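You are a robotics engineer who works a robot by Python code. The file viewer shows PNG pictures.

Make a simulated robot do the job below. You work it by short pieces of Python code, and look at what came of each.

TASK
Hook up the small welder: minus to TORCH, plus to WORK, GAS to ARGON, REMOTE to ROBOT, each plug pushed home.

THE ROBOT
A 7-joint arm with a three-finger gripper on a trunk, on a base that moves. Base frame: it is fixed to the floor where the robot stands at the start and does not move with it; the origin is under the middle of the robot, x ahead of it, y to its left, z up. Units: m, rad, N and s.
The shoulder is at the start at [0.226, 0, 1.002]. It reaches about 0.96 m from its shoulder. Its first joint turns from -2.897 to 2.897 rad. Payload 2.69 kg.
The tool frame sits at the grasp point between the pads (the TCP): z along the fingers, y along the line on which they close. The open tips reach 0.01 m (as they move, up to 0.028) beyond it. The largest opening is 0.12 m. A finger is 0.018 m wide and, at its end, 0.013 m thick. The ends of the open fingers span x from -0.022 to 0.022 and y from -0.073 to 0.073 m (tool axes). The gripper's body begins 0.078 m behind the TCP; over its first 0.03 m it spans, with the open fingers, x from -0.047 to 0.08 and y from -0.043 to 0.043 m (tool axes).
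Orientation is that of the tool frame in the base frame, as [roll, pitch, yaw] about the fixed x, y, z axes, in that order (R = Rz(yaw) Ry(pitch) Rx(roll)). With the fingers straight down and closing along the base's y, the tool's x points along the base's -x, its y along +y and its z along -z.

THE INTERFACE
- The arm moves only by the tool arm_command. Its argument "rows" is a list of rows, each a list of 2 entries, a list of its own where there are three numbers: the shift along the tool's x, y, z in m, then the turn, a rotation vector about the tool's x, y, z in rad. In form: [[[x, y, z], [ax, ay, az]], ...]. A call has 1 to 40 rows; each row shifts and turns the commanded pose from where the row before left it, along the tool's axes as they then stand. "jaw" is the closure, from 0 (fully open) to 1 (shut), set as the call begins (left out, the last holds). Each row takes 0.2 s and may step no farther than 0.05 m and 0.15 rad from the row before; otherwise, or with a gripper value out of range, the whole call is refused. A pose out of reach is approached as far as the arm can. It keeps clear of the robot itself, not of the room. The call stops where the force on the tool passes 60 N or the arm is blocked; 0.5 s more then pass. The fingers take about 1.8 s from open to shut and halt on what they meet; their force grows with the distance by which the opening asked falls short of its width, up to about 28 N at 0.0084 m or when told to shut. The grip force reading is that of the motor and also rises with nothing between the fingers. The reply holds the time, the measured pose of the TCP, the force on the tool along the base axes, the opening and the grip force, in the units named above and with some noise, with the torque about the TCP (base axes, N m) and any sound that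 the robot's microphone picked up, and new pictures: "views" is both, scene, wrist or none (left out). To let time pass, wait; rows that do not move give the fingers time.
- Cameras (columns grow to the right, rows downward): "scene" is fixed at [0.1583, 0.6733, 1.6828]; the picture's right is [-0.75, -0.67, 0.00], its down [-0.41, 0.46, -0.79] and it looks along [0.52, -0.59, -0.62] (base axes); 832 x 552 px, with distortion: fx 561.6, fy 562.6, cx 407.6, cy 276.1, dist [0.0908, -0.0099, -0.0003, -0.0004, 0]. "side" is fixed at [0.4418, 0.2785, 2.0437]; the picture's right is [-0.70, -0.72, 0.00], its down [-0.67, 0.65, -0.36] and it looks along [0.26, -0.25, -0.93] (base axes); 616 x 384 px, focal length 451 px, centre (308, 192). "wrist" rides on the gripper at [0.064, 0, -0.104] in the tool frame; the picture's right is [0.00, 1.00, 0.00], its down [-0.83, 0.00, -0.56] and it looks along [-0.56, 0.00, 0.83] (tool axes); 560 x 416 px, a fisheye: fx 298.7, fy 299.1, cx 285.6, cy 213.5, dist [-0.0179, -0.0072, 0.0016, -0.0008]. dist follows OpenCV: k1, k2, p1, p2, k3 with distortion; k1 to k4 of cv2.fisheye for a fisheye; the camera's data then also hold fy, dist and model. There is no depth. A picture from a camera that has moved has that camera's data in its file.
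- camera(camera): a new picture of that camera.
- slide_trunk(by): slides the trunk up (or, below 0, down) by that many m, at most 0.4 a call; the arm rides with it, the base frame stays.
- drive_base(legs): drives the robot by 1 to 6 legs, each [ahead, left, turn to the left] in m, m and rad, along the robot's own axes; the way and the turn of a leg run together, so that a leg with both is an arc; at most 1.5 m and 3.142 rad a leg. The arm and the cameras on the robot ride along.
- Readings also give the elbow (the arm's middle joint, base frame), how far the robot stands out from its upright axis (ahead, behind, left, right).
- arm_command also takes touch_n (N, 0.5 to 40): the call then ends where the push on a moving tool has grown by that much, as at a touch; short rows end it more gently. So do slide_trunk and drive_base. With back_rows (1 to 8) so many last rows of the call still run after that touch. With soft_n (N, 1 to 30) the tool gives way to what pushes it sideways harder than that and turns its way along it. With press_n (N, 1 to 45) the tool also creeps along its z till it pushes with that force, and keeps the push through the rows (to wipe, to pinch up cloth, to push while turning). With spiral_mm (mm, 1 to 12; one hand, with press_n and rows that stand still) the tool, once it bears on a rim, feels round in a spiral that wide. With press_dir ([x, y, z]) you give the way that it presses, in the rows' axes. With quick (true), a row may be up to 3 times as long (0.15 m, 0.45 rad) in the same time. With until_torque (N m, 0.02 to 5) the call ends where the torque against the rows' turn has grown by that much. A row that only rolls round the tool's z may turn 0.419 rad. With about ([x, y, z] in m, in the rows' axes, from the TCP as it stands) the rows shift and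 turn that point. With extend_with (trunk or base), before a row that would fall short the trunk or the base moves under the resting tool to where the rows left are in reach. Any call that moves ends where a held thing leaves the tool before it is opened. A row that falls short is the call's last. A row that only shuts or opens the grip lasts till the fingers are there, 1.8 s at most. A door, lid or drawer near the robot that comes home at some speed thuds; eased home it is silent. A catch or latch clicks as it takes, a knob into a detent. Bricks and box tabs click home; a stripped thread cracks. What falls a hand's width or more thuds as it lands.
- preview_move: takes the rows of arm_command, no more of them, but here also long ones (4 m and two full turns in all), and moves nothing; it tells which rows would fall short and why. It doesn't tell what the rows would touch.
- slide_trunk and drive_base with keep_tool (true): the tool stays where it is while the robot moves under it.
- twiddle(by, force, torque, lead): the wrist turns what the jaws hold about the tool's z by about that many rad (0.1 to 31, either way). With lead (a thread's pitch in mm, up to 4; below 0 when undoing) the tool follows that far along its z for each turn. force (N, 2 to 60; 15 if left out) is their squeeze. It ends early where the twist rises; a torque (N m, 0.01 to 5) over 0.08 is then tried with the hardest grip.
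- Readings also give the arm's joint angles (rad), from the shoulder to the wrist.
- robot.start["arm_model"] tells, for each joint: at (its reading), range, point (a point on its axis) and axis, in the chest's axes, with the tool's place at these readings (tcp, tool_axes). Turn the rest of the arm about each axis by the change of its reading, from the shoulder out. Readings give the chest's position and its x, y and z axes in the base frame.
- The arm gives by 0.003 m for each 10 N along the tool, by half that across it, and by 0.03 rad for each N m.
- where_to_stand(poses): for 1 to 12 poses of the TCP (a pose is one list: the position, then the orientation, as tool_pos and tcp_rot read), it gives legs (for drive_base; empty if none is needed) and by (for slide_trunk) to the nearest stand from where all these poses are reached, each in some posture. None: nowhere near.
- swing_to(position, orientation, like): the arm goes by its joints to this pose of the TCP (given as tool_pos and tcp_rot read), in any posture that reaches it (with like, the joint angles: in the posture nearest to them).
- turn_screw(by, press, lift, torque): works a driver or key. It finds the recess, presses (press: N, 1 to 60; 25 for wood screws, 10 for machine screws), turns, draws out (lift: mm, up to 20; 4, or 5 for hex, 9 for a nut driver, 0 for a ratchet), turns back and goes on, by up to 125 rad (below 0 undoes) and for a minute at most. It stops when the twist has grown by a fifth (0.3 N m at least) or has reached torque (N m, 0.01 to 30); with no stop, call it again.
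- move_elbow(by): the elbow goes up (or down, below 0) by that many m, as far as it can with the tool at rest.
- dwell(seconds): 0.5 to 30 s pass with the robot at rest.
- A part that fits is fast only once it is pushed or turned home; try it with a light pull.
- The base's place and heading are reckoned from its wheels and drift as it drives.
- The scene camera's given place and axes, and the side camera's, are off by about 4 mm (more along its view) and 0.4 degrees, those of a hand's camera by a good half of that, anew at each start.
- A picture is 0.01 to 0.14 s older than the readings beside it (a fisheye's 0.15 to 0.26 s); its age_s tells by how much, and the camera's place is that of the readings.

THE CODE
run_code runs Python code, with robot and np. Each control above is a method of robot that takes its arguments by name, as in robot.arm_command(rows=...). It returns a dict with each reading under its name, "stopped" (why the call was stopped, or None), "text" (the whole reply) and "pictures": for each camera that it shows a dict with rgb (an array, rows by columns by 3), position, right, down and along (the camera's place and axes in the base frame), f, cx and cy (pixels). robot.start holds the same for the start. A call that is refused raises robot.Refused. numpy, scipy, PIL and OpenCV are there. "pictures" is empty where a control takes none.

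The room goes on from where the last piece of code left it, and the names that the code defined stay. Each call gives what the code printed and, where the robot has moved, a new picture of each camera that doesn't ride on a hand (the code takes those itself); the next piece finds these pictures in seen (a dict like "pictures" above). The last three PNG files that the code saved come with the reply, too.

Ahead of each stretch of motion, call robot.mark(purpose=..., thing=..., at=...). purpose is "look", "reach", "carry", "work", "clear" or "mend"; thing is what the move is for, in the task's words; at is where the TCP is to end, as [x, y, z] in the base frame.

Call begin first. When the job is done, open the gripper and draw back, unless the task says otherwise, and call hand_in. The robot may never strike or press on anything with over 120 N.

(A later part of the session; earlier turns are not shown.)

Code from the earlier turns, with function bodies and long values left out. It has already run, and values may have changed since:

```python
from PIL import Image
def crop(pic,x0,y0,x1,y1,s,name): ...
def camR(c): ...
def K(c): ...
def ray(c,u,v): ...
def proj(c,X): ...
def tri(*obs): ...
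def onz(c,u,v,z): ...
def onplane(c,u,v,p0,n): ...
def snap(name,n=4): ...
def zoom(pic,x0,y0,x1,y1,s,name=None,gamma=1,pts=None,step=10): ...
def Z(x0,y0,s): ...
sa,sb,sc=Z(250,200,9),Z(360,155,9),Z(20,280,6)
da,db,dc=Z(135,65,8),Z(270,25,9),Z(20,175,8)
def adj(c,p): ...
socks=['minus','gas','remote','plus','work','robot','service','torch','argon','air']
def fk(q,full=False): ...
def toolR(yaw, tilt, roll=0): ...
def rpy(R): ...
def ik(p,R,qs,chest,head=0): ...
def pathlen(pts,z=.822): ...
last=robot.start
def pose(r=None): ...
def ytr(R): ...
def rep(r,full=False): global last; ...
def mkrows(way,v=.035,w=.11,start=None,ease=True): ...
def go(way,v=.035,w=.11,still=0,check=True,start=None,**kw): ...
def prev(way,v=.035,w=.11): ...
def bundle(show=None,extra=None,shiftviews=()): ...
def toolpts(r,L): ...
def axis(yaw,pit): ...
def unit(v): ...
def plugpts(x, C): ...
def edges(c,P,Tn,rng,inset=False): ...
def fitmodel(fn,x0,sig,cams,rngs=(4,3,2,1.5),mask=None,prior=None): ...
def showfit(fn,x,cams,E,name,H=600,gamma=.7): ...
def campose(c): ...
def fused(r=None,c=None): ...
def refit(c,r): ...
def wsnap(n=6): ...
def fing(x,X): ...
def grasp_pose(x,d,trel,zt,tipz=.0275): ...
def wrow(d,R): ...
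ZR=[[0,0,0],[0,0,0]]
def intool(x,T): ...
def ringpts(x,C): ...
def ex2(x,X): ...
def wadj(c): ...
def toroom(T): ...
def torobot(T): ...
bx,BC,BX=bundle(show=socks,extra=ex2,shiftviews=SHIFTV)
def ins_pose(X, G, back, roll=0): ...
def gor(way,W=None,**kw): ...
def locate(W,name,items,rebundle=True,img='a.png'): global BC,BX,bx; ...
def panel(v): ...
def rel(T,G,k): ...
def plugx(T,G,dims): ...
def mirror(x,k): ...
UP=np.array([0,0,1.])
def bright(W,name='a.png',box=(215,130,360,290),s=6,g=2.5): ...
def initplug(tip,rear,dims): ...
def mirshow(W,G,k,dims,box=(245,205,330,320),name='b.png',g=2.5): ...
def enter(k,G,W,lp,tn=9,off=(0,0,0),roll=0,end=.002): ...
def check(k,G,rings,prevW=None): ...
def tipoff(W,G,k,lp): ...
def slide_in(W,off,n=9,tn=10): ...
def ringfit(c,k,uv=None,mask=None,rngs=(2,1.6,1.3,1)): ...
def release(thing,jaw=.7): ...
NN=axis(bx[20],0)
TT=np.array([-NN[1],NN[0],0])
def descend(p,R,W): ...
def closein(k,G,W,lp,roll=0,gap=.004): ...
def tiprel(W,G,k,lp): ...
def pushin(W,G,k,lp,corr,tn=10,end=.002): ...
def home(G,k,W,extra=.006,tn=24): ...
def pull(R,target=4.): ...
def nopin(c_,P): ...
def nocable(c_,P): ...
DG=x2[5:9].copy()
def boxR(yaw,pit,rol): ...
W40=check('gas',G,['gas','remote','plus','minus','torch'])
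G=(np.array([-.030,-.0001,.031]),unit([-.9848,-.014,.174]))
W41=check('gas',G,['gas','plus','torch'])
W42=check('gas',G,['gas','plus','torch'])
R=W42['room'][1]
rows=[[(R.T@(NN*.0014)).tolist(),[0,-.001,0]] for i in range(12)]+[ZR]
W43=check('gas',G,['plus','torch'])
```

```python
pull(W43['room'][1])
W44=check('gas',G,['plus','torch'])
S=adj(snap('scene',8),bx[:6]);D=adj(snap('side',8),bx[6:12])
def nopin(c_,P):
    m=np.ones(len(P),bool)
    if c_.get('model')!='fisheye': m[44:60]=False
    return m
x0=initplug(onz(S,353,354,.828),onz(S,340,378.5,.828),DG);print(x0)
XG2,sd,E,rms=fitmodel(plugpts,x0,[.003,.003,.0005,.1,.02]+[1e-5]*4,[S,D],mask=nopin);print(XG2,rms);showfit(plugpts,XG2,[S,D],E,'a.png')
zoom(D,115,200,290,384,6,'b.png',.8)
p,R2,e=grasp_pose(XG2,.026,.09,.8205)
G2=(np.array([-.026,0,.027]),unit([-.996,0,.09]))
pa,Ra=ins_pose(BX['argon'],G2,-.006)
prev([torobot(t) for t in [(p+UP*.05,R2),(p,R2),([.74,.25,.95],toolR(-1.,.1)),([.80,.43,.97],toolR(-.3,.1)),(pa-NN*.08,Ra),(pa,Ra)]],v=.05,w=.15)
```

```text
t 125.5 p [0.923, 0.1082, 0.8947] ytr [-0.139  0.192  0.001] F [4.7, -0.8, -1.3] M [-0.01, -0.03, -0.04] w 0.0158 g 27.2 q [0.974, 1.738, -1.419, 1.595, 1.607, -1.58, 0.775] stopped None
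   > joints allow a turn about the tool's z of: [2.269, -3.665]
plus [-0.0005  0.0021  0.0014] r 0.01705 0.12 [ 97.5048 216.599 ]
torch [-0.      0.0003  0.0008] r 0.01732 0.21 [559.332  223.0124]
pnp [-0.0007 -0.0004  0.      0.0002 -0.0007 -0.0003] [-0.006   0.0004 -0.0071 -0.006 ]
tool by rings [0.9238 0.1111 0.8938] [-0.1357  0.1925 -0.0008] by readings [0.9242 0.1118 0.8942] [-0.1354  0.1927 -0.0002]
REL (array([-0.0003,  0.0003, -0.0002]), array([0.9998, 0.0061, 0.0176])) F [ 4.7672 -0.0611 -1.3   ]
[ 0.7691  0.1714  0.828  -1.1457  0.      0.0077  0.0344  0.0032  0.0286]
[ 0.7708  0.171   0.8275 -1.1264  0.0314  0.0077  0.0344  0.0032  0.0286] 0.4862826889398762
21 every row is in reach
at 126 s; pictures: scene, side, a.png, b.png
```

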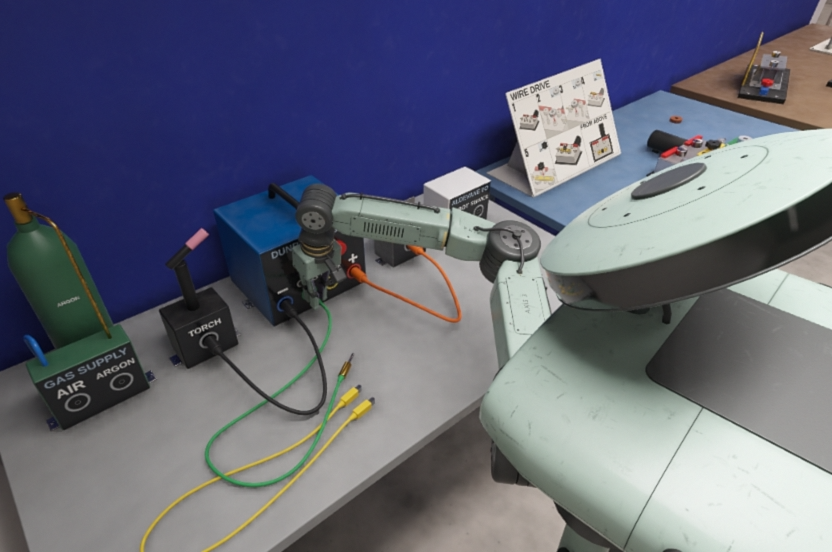

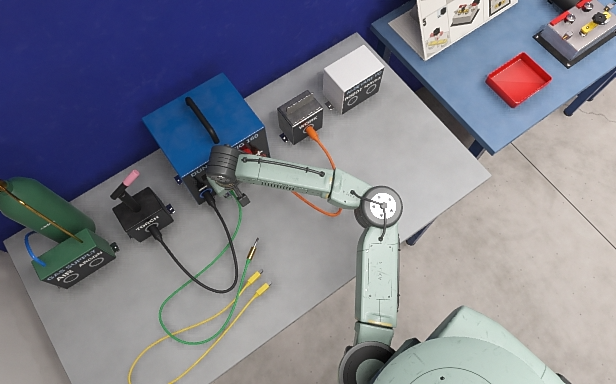

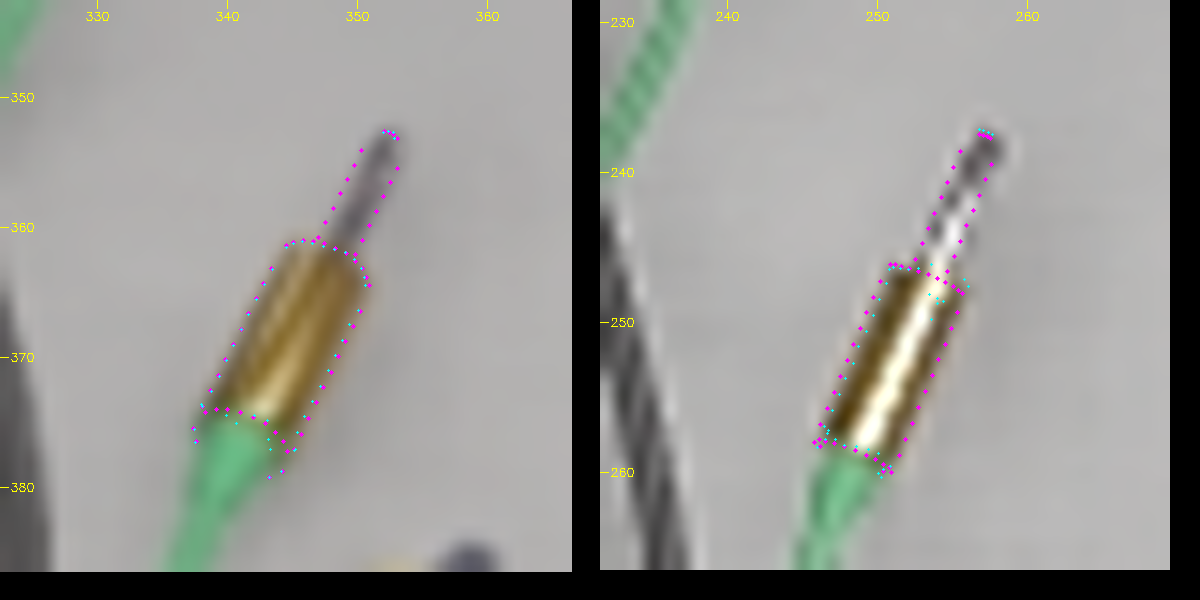

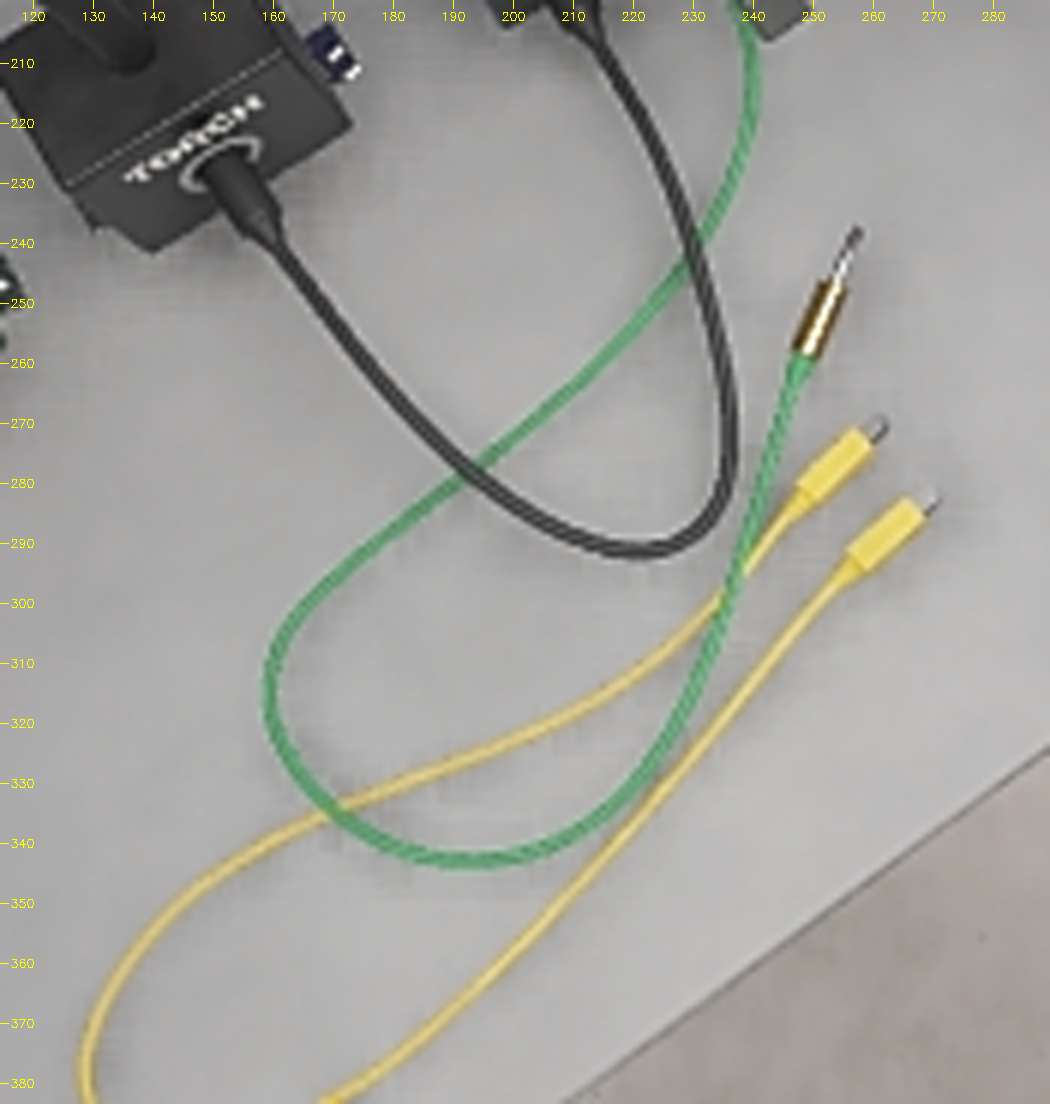

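```python
print('pipe',panel(tri((BC['S'],*sc(540,345)),(BC['D'],*dc(497,537)))[0]-BX['argon']))
p,R2,e=grasp_pose(XG2,.027,.12,.8205);ag=axis(XG2[3],0)
w0=release('gas hose plug in GAS',jaw=.78)
way=[w0,([.86,.13,.945],toolR(-.55,.16)),(p+ag*.028+UP*.042,R2)]
robot.mark(purpose='reach',thing='gas hose, plug for ARGON',at=torobot((p,R2))[0].tolist())
gor(way,v=.025,w=.12,still=2)
W45=wsnap();locate(W45,'',[('gas',None),('minus',None)],False,None);c=W45['cam']
xw,sd,E,rms=fitmodel(plugpts,XG2,[.003,.003,.0005,.1,.015]+[1e-5]*4,[c],rngs=(4,3,2,1.5,1.2));print(xw,rms)
zoom(W45,0,0,560,416,2,'a.png',.8,proj(c,plugpts(xw,c['position'])[0]),step=50);
```

```text
pipe [ 0.0297 -0.0141  0.0805]
t 126.7 p [0.923, 0.1082, 0.8947] ytr [-0.139  0.192  0.001] F [0.4, 0.2, 0.0] M [-0.02, 0.0, 0.02] w 0.0266 g 0.0 q [0.974, 1.737, -1.419, 1.593, 1.606, -1.578, 0.773] stopped None
   > mean force: [0.25, -0.2, -0.08]
   > joints allow a turn about the tool's z of: [2.269, -3.665]
t 129.6 p [0.7665, 0.1723, 0.8938] ytr [-1.136  0.154 -0.004] F [0.1, 0.6, -0.7] M [0.02, -0.01, -0.01] w 0.0266 g 0.1 q [1.086, 1.876, -1.4, 2.079, 1.794, -1.655, 2.147] stopped None
   > mean force: [-0.45, -0.03, -0.6]
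   > joints allow a turn about the tool's z of: [0.873, -5.061]
gas [-0.0002  0.001  -0.0015] r 0.01674 0.27 [441.5816 304.6017]
minus [-0.0001  0.0003 -0.0012] r 0.01711 0.15 [493.9292 270.2574]
pnp [-0.0012  0.0006 -0.0019 -0.0019 -0.0003 -0.0002] [-0.0663  0.1875  0.0571 -0.1602]
tool by rings [0.766  0.175  0.8954] [-1.131   0.1553 -0.0038] by readings [0.7674 0.1748 0.8935] [-1.131   0.1534 -0.0034]
[ 0.7693  0.1703  0.8273 -1.1285  0.0532  0.0077  0.0344  0.0032  0.0286] 0.3494198791564549
at 130 s; pictures: scene, side, a.png
```

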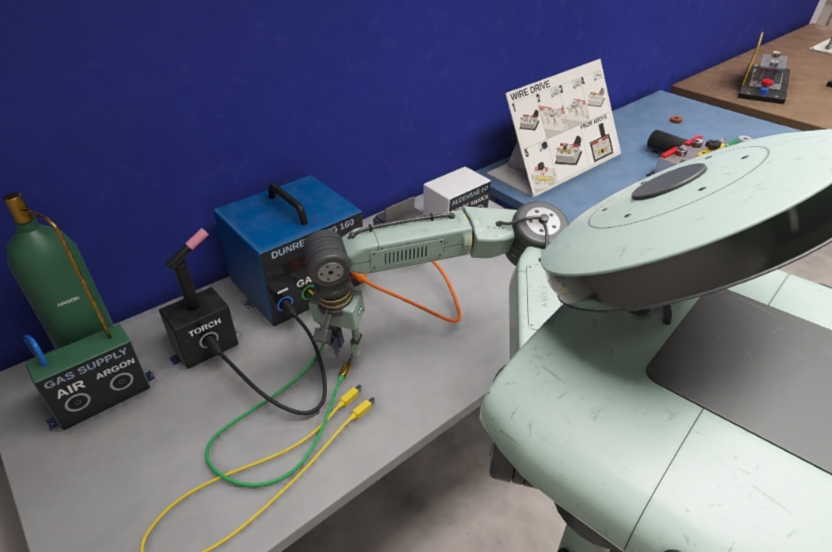

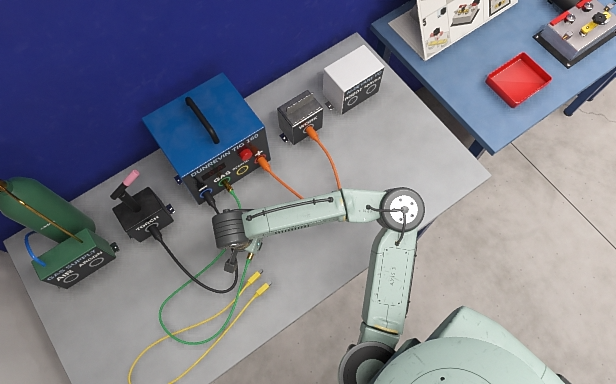

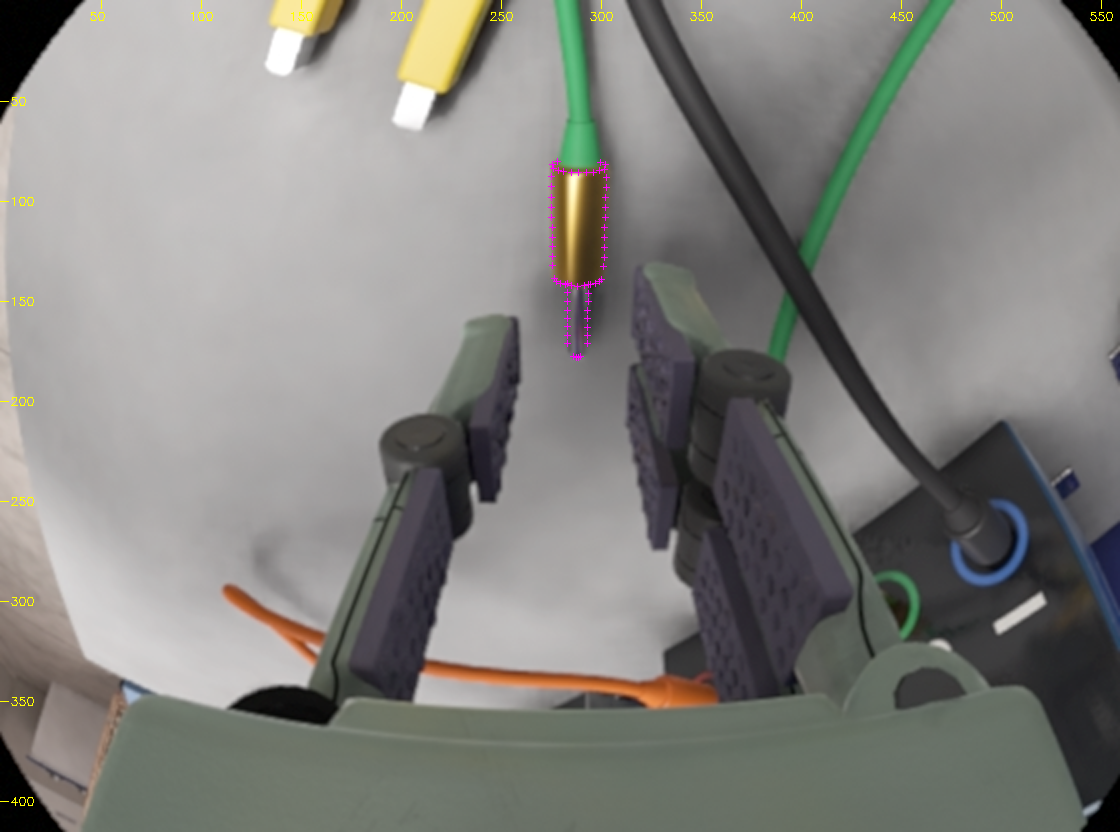

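```python
c=wadj(W45)
xw,sd,E,rms=fitmodel(plugpts,XG2,[.003,.003,.0005,.1,.015]+[1e-5]*4,[c],rngs=(4,3,2,1.5,1.2));print(xw,rms)
p,R,e=grasp_pose(xw,.027,.115,.8205);ag=axis(xw[3],0)
way=[(p+ag*.02+UP*.018,R),(p+ag*.004+UP*.007,R),(p+UP*.003,R)]
rows=mkrows(way,v=.005,w=.03,start=toroom(W45['tool']),ease=False)+[wrow(-UP*.0008,R)]*8+[wrow(UP*.0005,R)]
rep(robot.arm_command(rows=rows,touch_n=3,back_rows=1))
W46=wsnap();c=wadj(W46);T0=toroom(W46['tool']);zt=(T0[0]+T0[1]@[.022,0,.0275])[2];print('zt',zt)
x3,sd,E,rms=fitmodel(plugpts,xw,[.002,.002,.001]+[.05,.015]+[1e-5]*4,[c]);G3=intool(x3,T0);print(x3,rms,G3)
a=showfit(plugpts,x3,[c],E,None,800)
if zt<.8222 and -.0305<G3[0][0]<-.024 and abs(G3[0][1])<.003:
    rep(robot.arm_command(rows=[ZR],jaw=1))
    W47=wsnap();c=wadj(W47)
    x4,sd,E,rms=fitmodel(plugpts,x3,[.001]*3+[.02,.02]+[1e-5]*4,[c]);G4=intool(x4,toroom(W47['tool']));print(x4,rms,G4)
    a=np.hstack([a,showfit(plugpts,x4,[c],E,None,800)])
Image.fromarray(a).save('a.png')
```

```text
[ 0.7704  0.1709  0.8263 -1.1289  0.0505  0.0077  0.0344  0.0032  0.0286] 0.4158493663978076
t 134.0 p [0.7566, 0.1966, 0.8524] ytr [-1.137  0.159 -0.002] F [0.2, -0.2, -0.1] M [-0.02, 0.01, -0.02] w 0.0266 g 0.0 q [1.037, 1.843, -1.482, 2.149, 1.726, -1.595, 2.25] stopped None
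   > joints allow a turn about the tool's z of: [0.698, -5.236]
   > a touch in row 17; it went on from row 20
zt 0.8212901560463928
[ 0.7716  0.1715  0.8281 -1.1297  0.0097  0.0077  0.0344  0.0032  0.0286] 0.5765286701779783 (array([-0.027 ,  0.0014,  0.0284]), array([-0.9891,  0.0014,  0.1472]))
t 135.0 p [0.7564, 0.1965, 0.8513] ytr [-1.134  0.166 -0.001] F [0.4, -0.7, -0.1] M [0.0, -0.01, 0.02] w 0.0159 g 27.7 q [1.037, 1.847, -1.484, 2.15, 1.719, -1.597, 2.253] stopped None
   > mean force: [-0.19, -0.17, 0.17]
   > joints allow a turn about the tool's z of: [0.698, -5.236]
[ 0.7711  0.1701  0.8262 -1.1337  0.0219  0.0077  0.0344  0.0031  0.0286] 0.5258090963106066 (array([-0.0264,  0.0005,  0.0302]), array([-0.9896, -0.0035,  0.1438]))
at 135 s; pictures: scene, side, a.png
```

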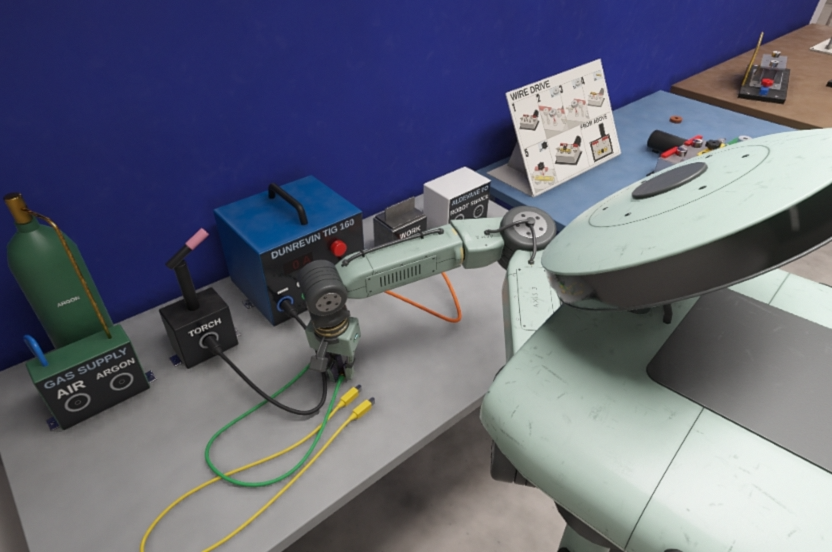

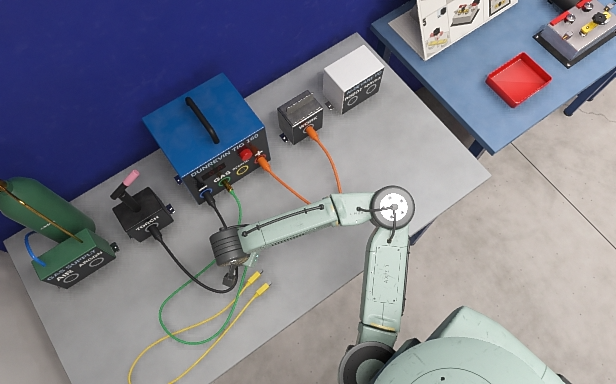

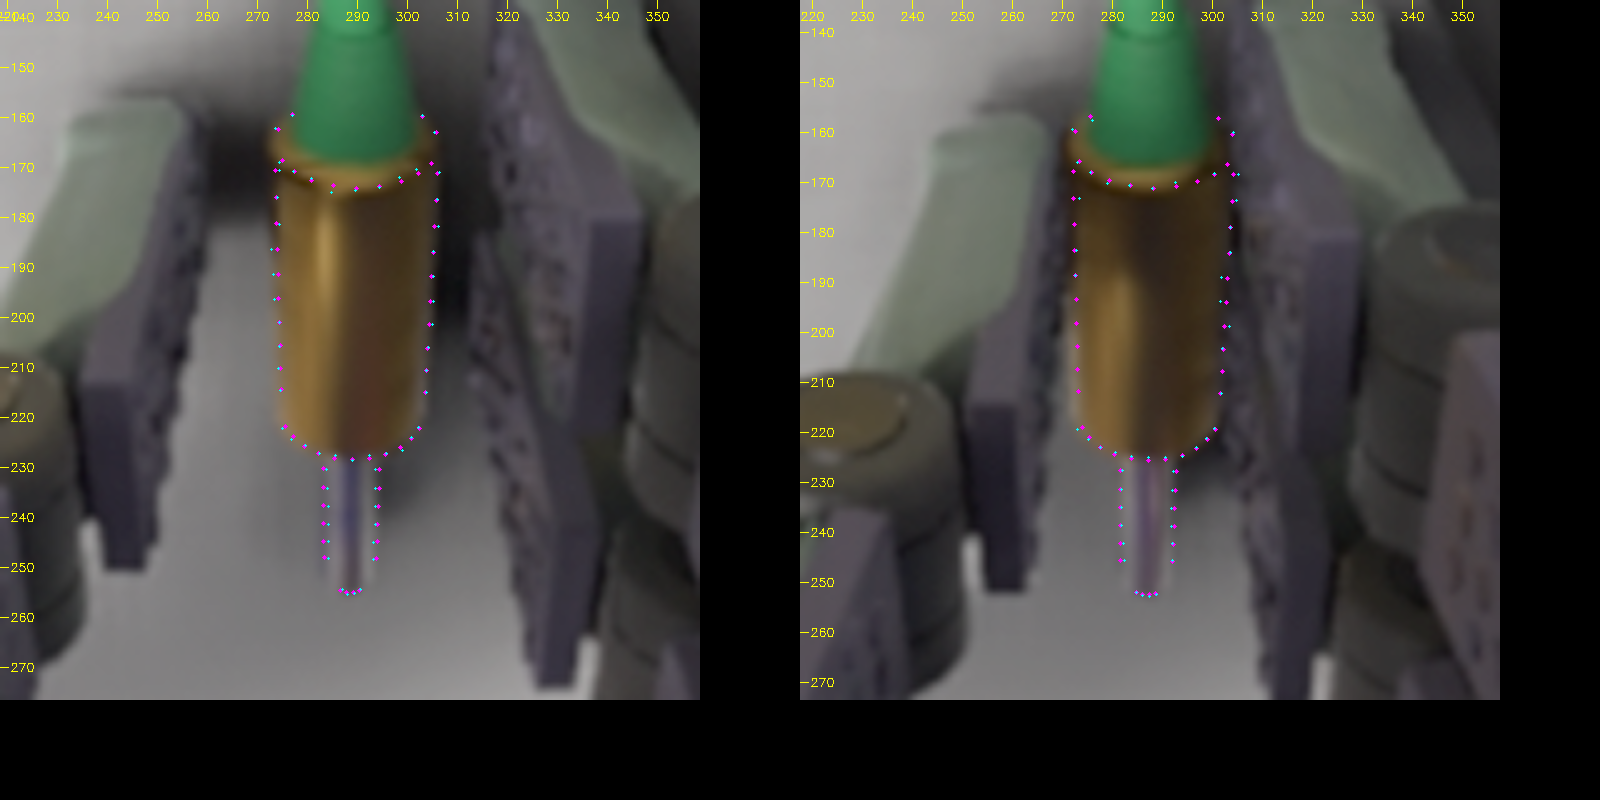

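```python
G=(np.array([-.026,.0003,.0294]),unit([-.99,-.004,.14]))
robot.mark(purpose='carry',thing='gas hose, plug for ARGON',at=torobot(ins_pose(BX['argon'],G,0))[0].tolist())
p0,R0=toroom(W47['tool']);p,R=ins_pose(BX['argon'],G,DG[3]+.016)
way=[(p0+UP*.04,R0),([.795,.27,.965],toolR(-.6,.14)),([.85,.44,.95],toolR(-.17,.14)),(p-NN*.05+UP*.006-TT*.004,R),(p-NN*.022,R),(p,R)]
gor(way,W47,v=.024,w=.1,still=2)
W48=check('argon',G,['argon','torch']);print('tip',tiprel(W48,G,'argon',DG[3]))
zoom(W48,0,0,560,416,2,'a.png',.8,proj(W48['cam'],[BX[k] for k in socks]),step=50)
mirshow(W48,G,'argon',DG,box=(245,160,330,320))
```

```text
t 139.9 p [0.9441, 0.5038, 0.8942] ytr [-0.152  0.143 -0.001] F [-0.4, 0.2, -0.7] M [0.04, -0.02, -0.03] w 0.0159 g 27.4 q [0.044, 1.791, -1.564, 1.061, 1.628, -1.628, 1.169] stopped None
   > mean force: [0.36, -0.04, -0.42]
   > joints allow a turn about the tool's z of: [1.745, -4.014]
argon [0.0001 0.0002 0.0001] r 0.017 0.12 [284.4901 269.9606]
torch [-0.0004  0.0014  0.0005] r 0.01706 0.15 [ 77.5323 258.5848]
pnp [-0.0001 -0.0002 -0.0004  0.0001 -0.0003 -0.0003] [ 0.004  -0.0081 -0.0106  0.008 ]
tool by rings [0.9434 0.5078 0.8945] [-0.1473  0.1422 -0.0004] by readings [0.9438 0.5079 0.8943] [-0.1473  0.1422  0.    ]
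REL (array([-0.048 ,  0.0009, -0.0004]), array([1.    , 0.0044, 0.0017])) F [-0.4262  0.1355 -0.7   ]
tip [-0.0194  0.001  -0.0003]
at 140 s; pictures: scene, side, a.png, b.png
```

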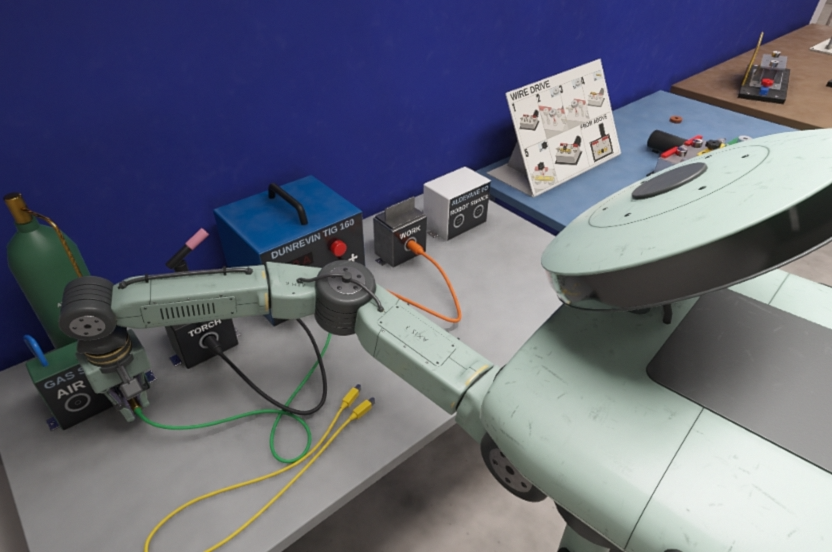

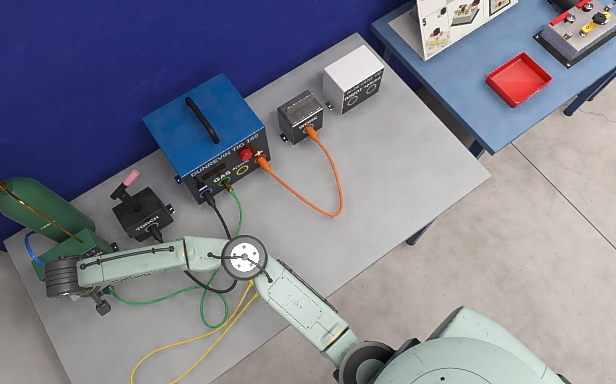

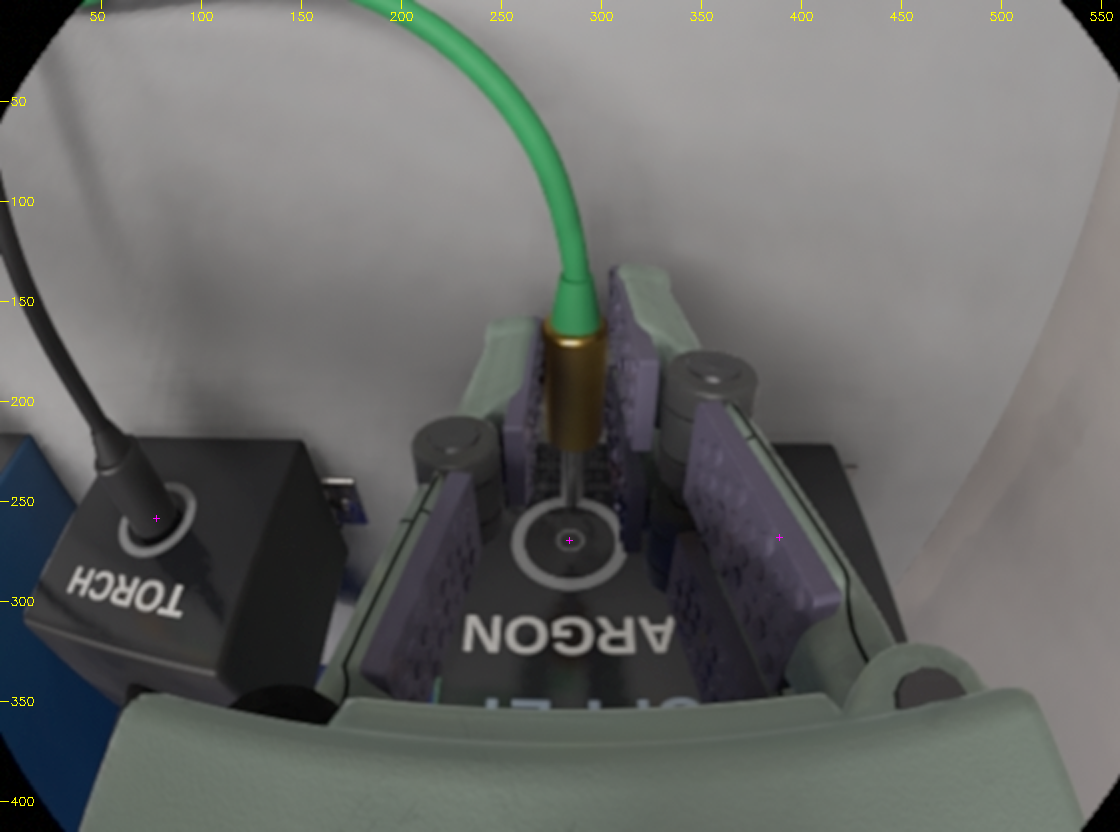

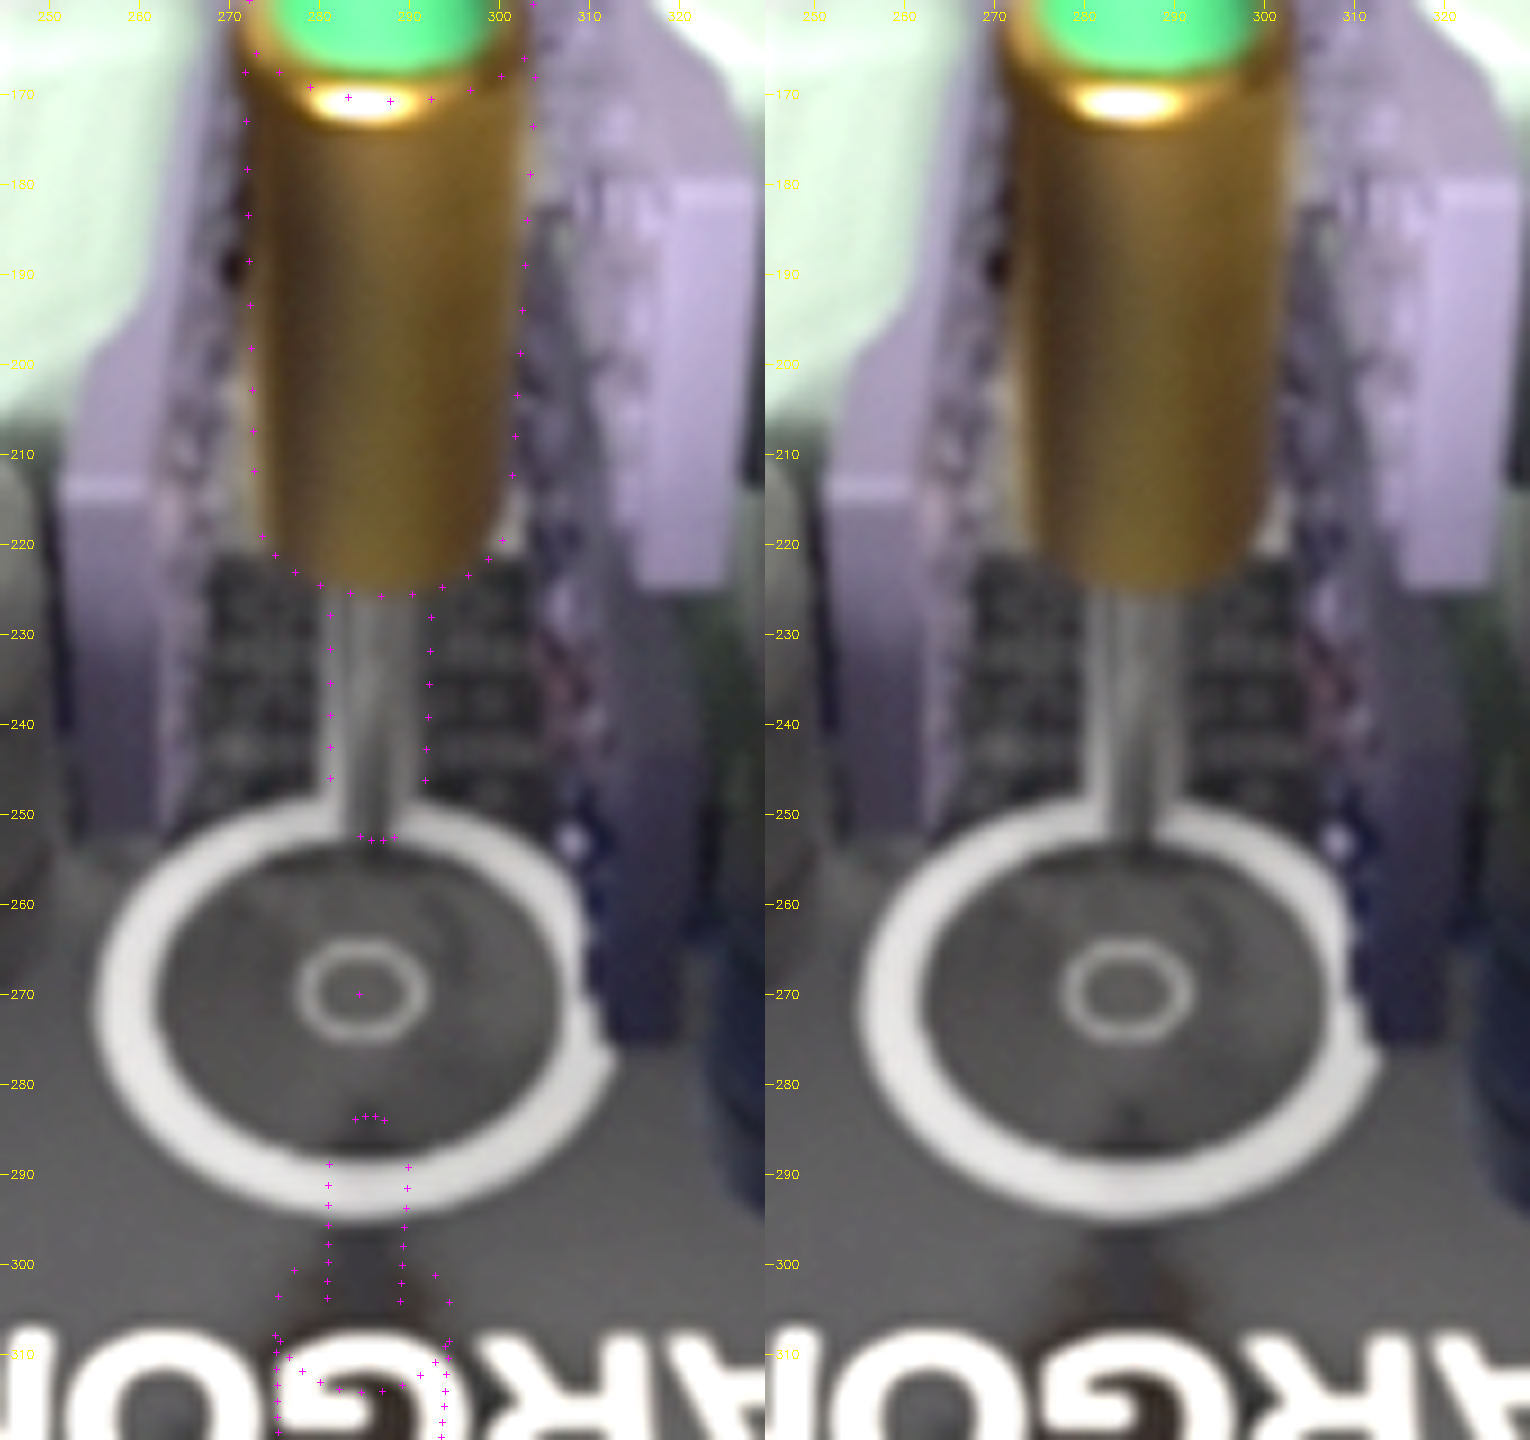

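```python
G=(np.array([-.026,-.0001,.0294]),unit([-.99,-.007,.14]))
robot.mark(purpose='work',thing='gas hose plug into ARGON',at=torobot(ins_pose(BX['argon'],G,0))[0].tolist())
closein('argon',G,W48,DG[3])
W49=check('argon',G,['argon','torch']);print('tip',tiprel(W49,G,'argon',DG[3]));mirshow(W49,G,'argon',DG,box=(245,205,330,310))
```

```text
t 141.4 p [0.9627, 0.5012, 0.8961] ytr [-0.152  0.143 -0.001] F [-0.2, -0.3, 0.0] M [-0.02, -0.01, 0.05] w 0.0159 g 27.5 q [0.01, 1.784, -1.566, 0.963, 1.616, -1.634, 1.105] stopped None
   > mean force: [0.55, 0.06, -0.25]
   > joints allow a turn about the tool's z of: [1.92, -4.014]
argon [-0.     -0.0001  0.0007] r 0.01704 0.2 [284.9229 250.3913]
torch [-0.      0.0007  0.0008] r 0.01709 0.17 [ 68.3349 241.7063]
pnp [ 0.0001 -0.0005 -0.0001  0.0002 -0.     -0.    ] [ 0.0029 -0.0047 -0.0038  0.0002]
tool by rings [0.9613 0.5049 0.896 ] [-0.1477  0.1408 -0.0003] by readings [0.9618 0.5048 0.8963] [-0.1477  0.1411 -0.0002]
REL (array([-0.0298,  0.0004,  0.0011]), array([1.    , 0.0011, 0.0004])) F [-0.151  -0.3274  0.    ]
tip [-0.0012  0.0004  0.0011]
at 141 s; pictures: scene, side, b.png
```

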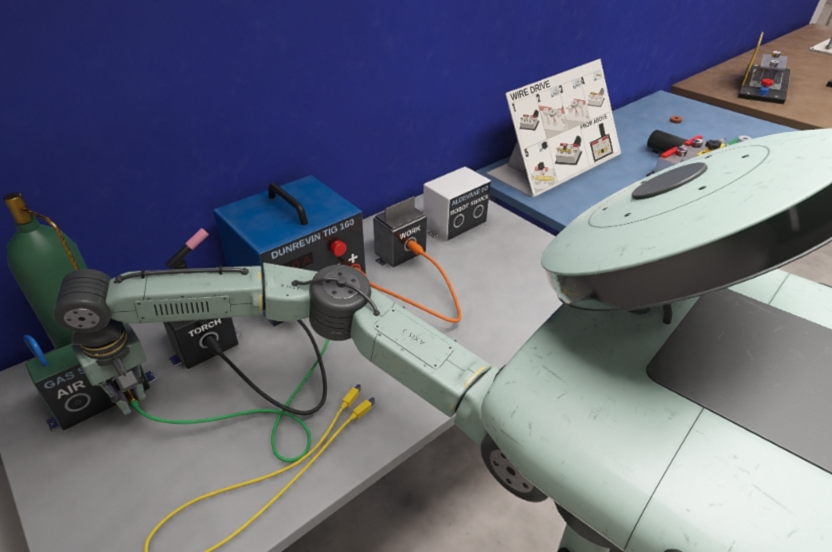

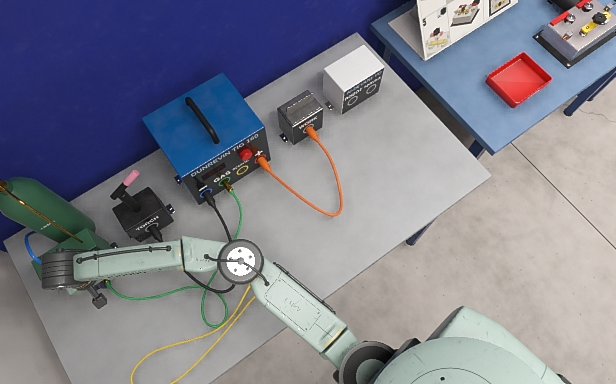

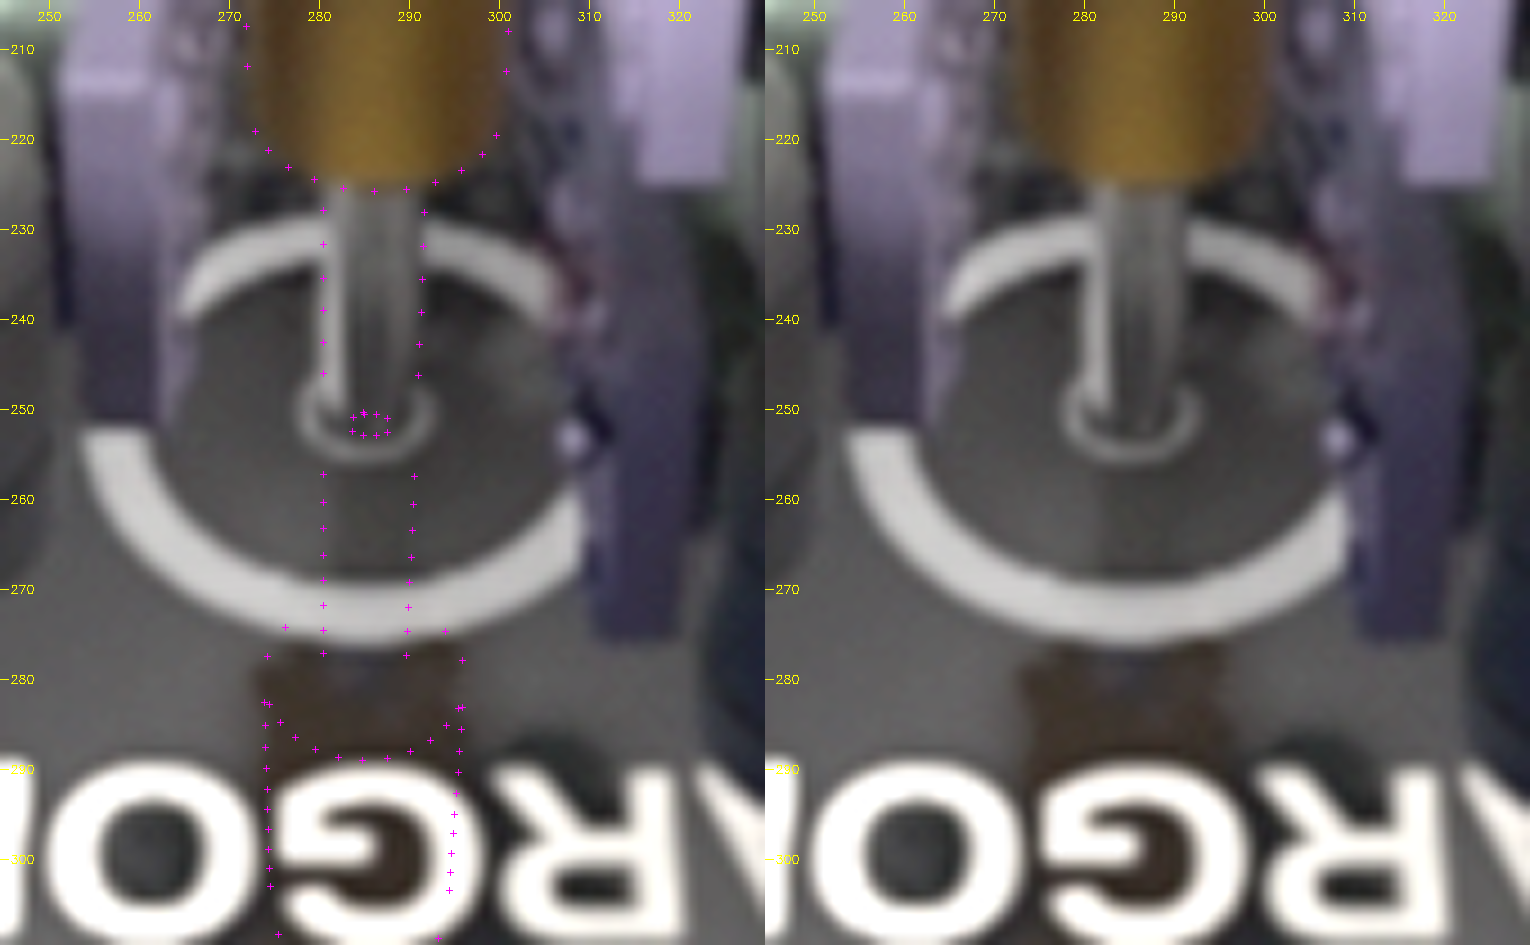

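```python
R=W49['room'][1]
rows=[wrow(-TT*.0003-UP*.0009,R),wrow(NN*.001,R),wrow(NN*.0015,R)]+[wrow(NN*.002,R)]*13
rep(robot.arm_command(rows=rows,touch_n=7))
W50=check('argon',G,['argon','torch']);s=rel(W50['room'],G,'argon')[0]
if s[0]>-.015:
    R=W50['room'][1];n=int(np.ceil((-s[0]+.0055)/.0014))
    rep(robot.arm_command(rows=[[(R.T@(NN*.0014)).tolist(),[0,-.001,0]] for i in range(n)]+[ZR],touch_n=24,about=G[0].tolist()))
    sn='snap' in last['text'];W51=check('argon',G,['torch'])
    if sn: pull(W51['room'][1]);W51=check('argon',G,['torch'])
    mirshow(W51,G,'argon',DG,box=(245,160,330,280))
else: mirshow(W50,G,'argon',DG,box=(245,160,330,280))
S=adj(snap('scene',8),bx[:6]);D=adj(snap('side',8),bx[6:12])
zoom(S,120,230,480,552,4,'a.png',.9,step=20);
```

```text
t 144.7 p [0.9799, 0.4988, 0.8955] ytr [-0.156  0.138 -0.004] F [-0.9, -0.8, -0.5] M [0.01, 0.0, 0.0] w 0.0159 g 28.1 q [-0.038, 1.772, -1.566, 0.838, 1.597, -1.642, 1.03] stopped stopped in row 14: the force on the tool changed by as much as was asked; the commanded pose now lies on the row's line, as far along as the tool got
   > joints allow a turn about the tool's z of: [1.92, -4.014]
   > stopped in row 14: the force on the tool changed by as much as was asked; the commanded pose now lies on the row's line, as far along as the tool got
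argon [-0.0003 -0.0003  0.0005] r 0.01702 0.46 [284.9285 230.8364]
torch [-0.0002  0.0007  0.0002] r 0.01711 0.21 [ 58.3701 225.079 ]
pnp [ 0.0003 -0.0002 -0.0006  0.0001 -0.0002 -0.0015] [ 0.0086 -0.0301 -0.0123  0.036 ]
tool by rings [0.9791 0.5026 0.8955] [-0.1506  0.1375 -0.0047] by readings [0.9796 0.5022 0.8952] [-0.1515  0.1376 -0.0036]
REL (array([-0.012 ,  0.0006,  0.0005]), array([ 1.    , -0.0018, -0.0029])) F [-0.765 -0.93  -0.5  ]
t 147.6 p [0.9918, 0.4971, 0.8952] ytr [-0.156  0.138 -0.004] F [-17.9, -2.1, -0.5] M [-0.05, 0.39, -0.16] w 0.0159 g 28.2 q [-0.077, 1.763, -1.567, 0.744, 1.581, -1.642, 0.972] stopped None
   > joints allow a turn about the tool's z of: [1.92, -3.84]
   > heard: snap
torch [-0.      0.0009  0.0002] r 0.01707 0.21 [ 51.2372 213.6577]
pnp [-0.0003 -0.     -0.0003  0.     -0.0002  0.    ] [-0.0047 -0.0001]
tool by rings [0.991  0.5004 0.8948] [-0.1514  0.1379 -0.004 ] by readings [0.9912 0.5006 0.8946] [-0.1513  0.1379 -0.0039]
REL (array([ 0.0001,  0.0003, -0.0003]), array([ 1.    , -0.0027, -0.0026])) F [-17.3574  -4.8518  -0.5   ]
t 148.7 p [0.9912, 0.4965, 0.8942] ytr [-0.15   0.158  0.006] F [3.7, 2.3, -3.3] M [0.06, 0.01, 0.1] w 0.0159 g 27.9 q [-0.044, 1.765, -1.559, 0.813, 1.573, -1.625, 1.004] stopped None
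   > joints allow a turn about the tool's z of: [1.92, -4.014]
torch [ 0.     -0.0001  0.0002] r 0.01705 0.2 [ 50.1741 213.9876]
pnp [ 0.0001 -0.0002  0.0001  0.0001  0.0001  0.0001] [ 0.0021 -0.0017]
tool by rings [0.9902 0.4999 0.8945] [-0.1455  0.157   0.005 ] by readings [0.9902 0.4997 0.8947] [-0.1455  0.1571  0.0048]
REL (array([-0.0001,  0.0001,  0.    ]), array([0.9999, 0.0032, 0.0165])) F [ 3.2983  2.8462 -3.3   ]
at 149 s; pictures: scene, side, b.png, a.png
```

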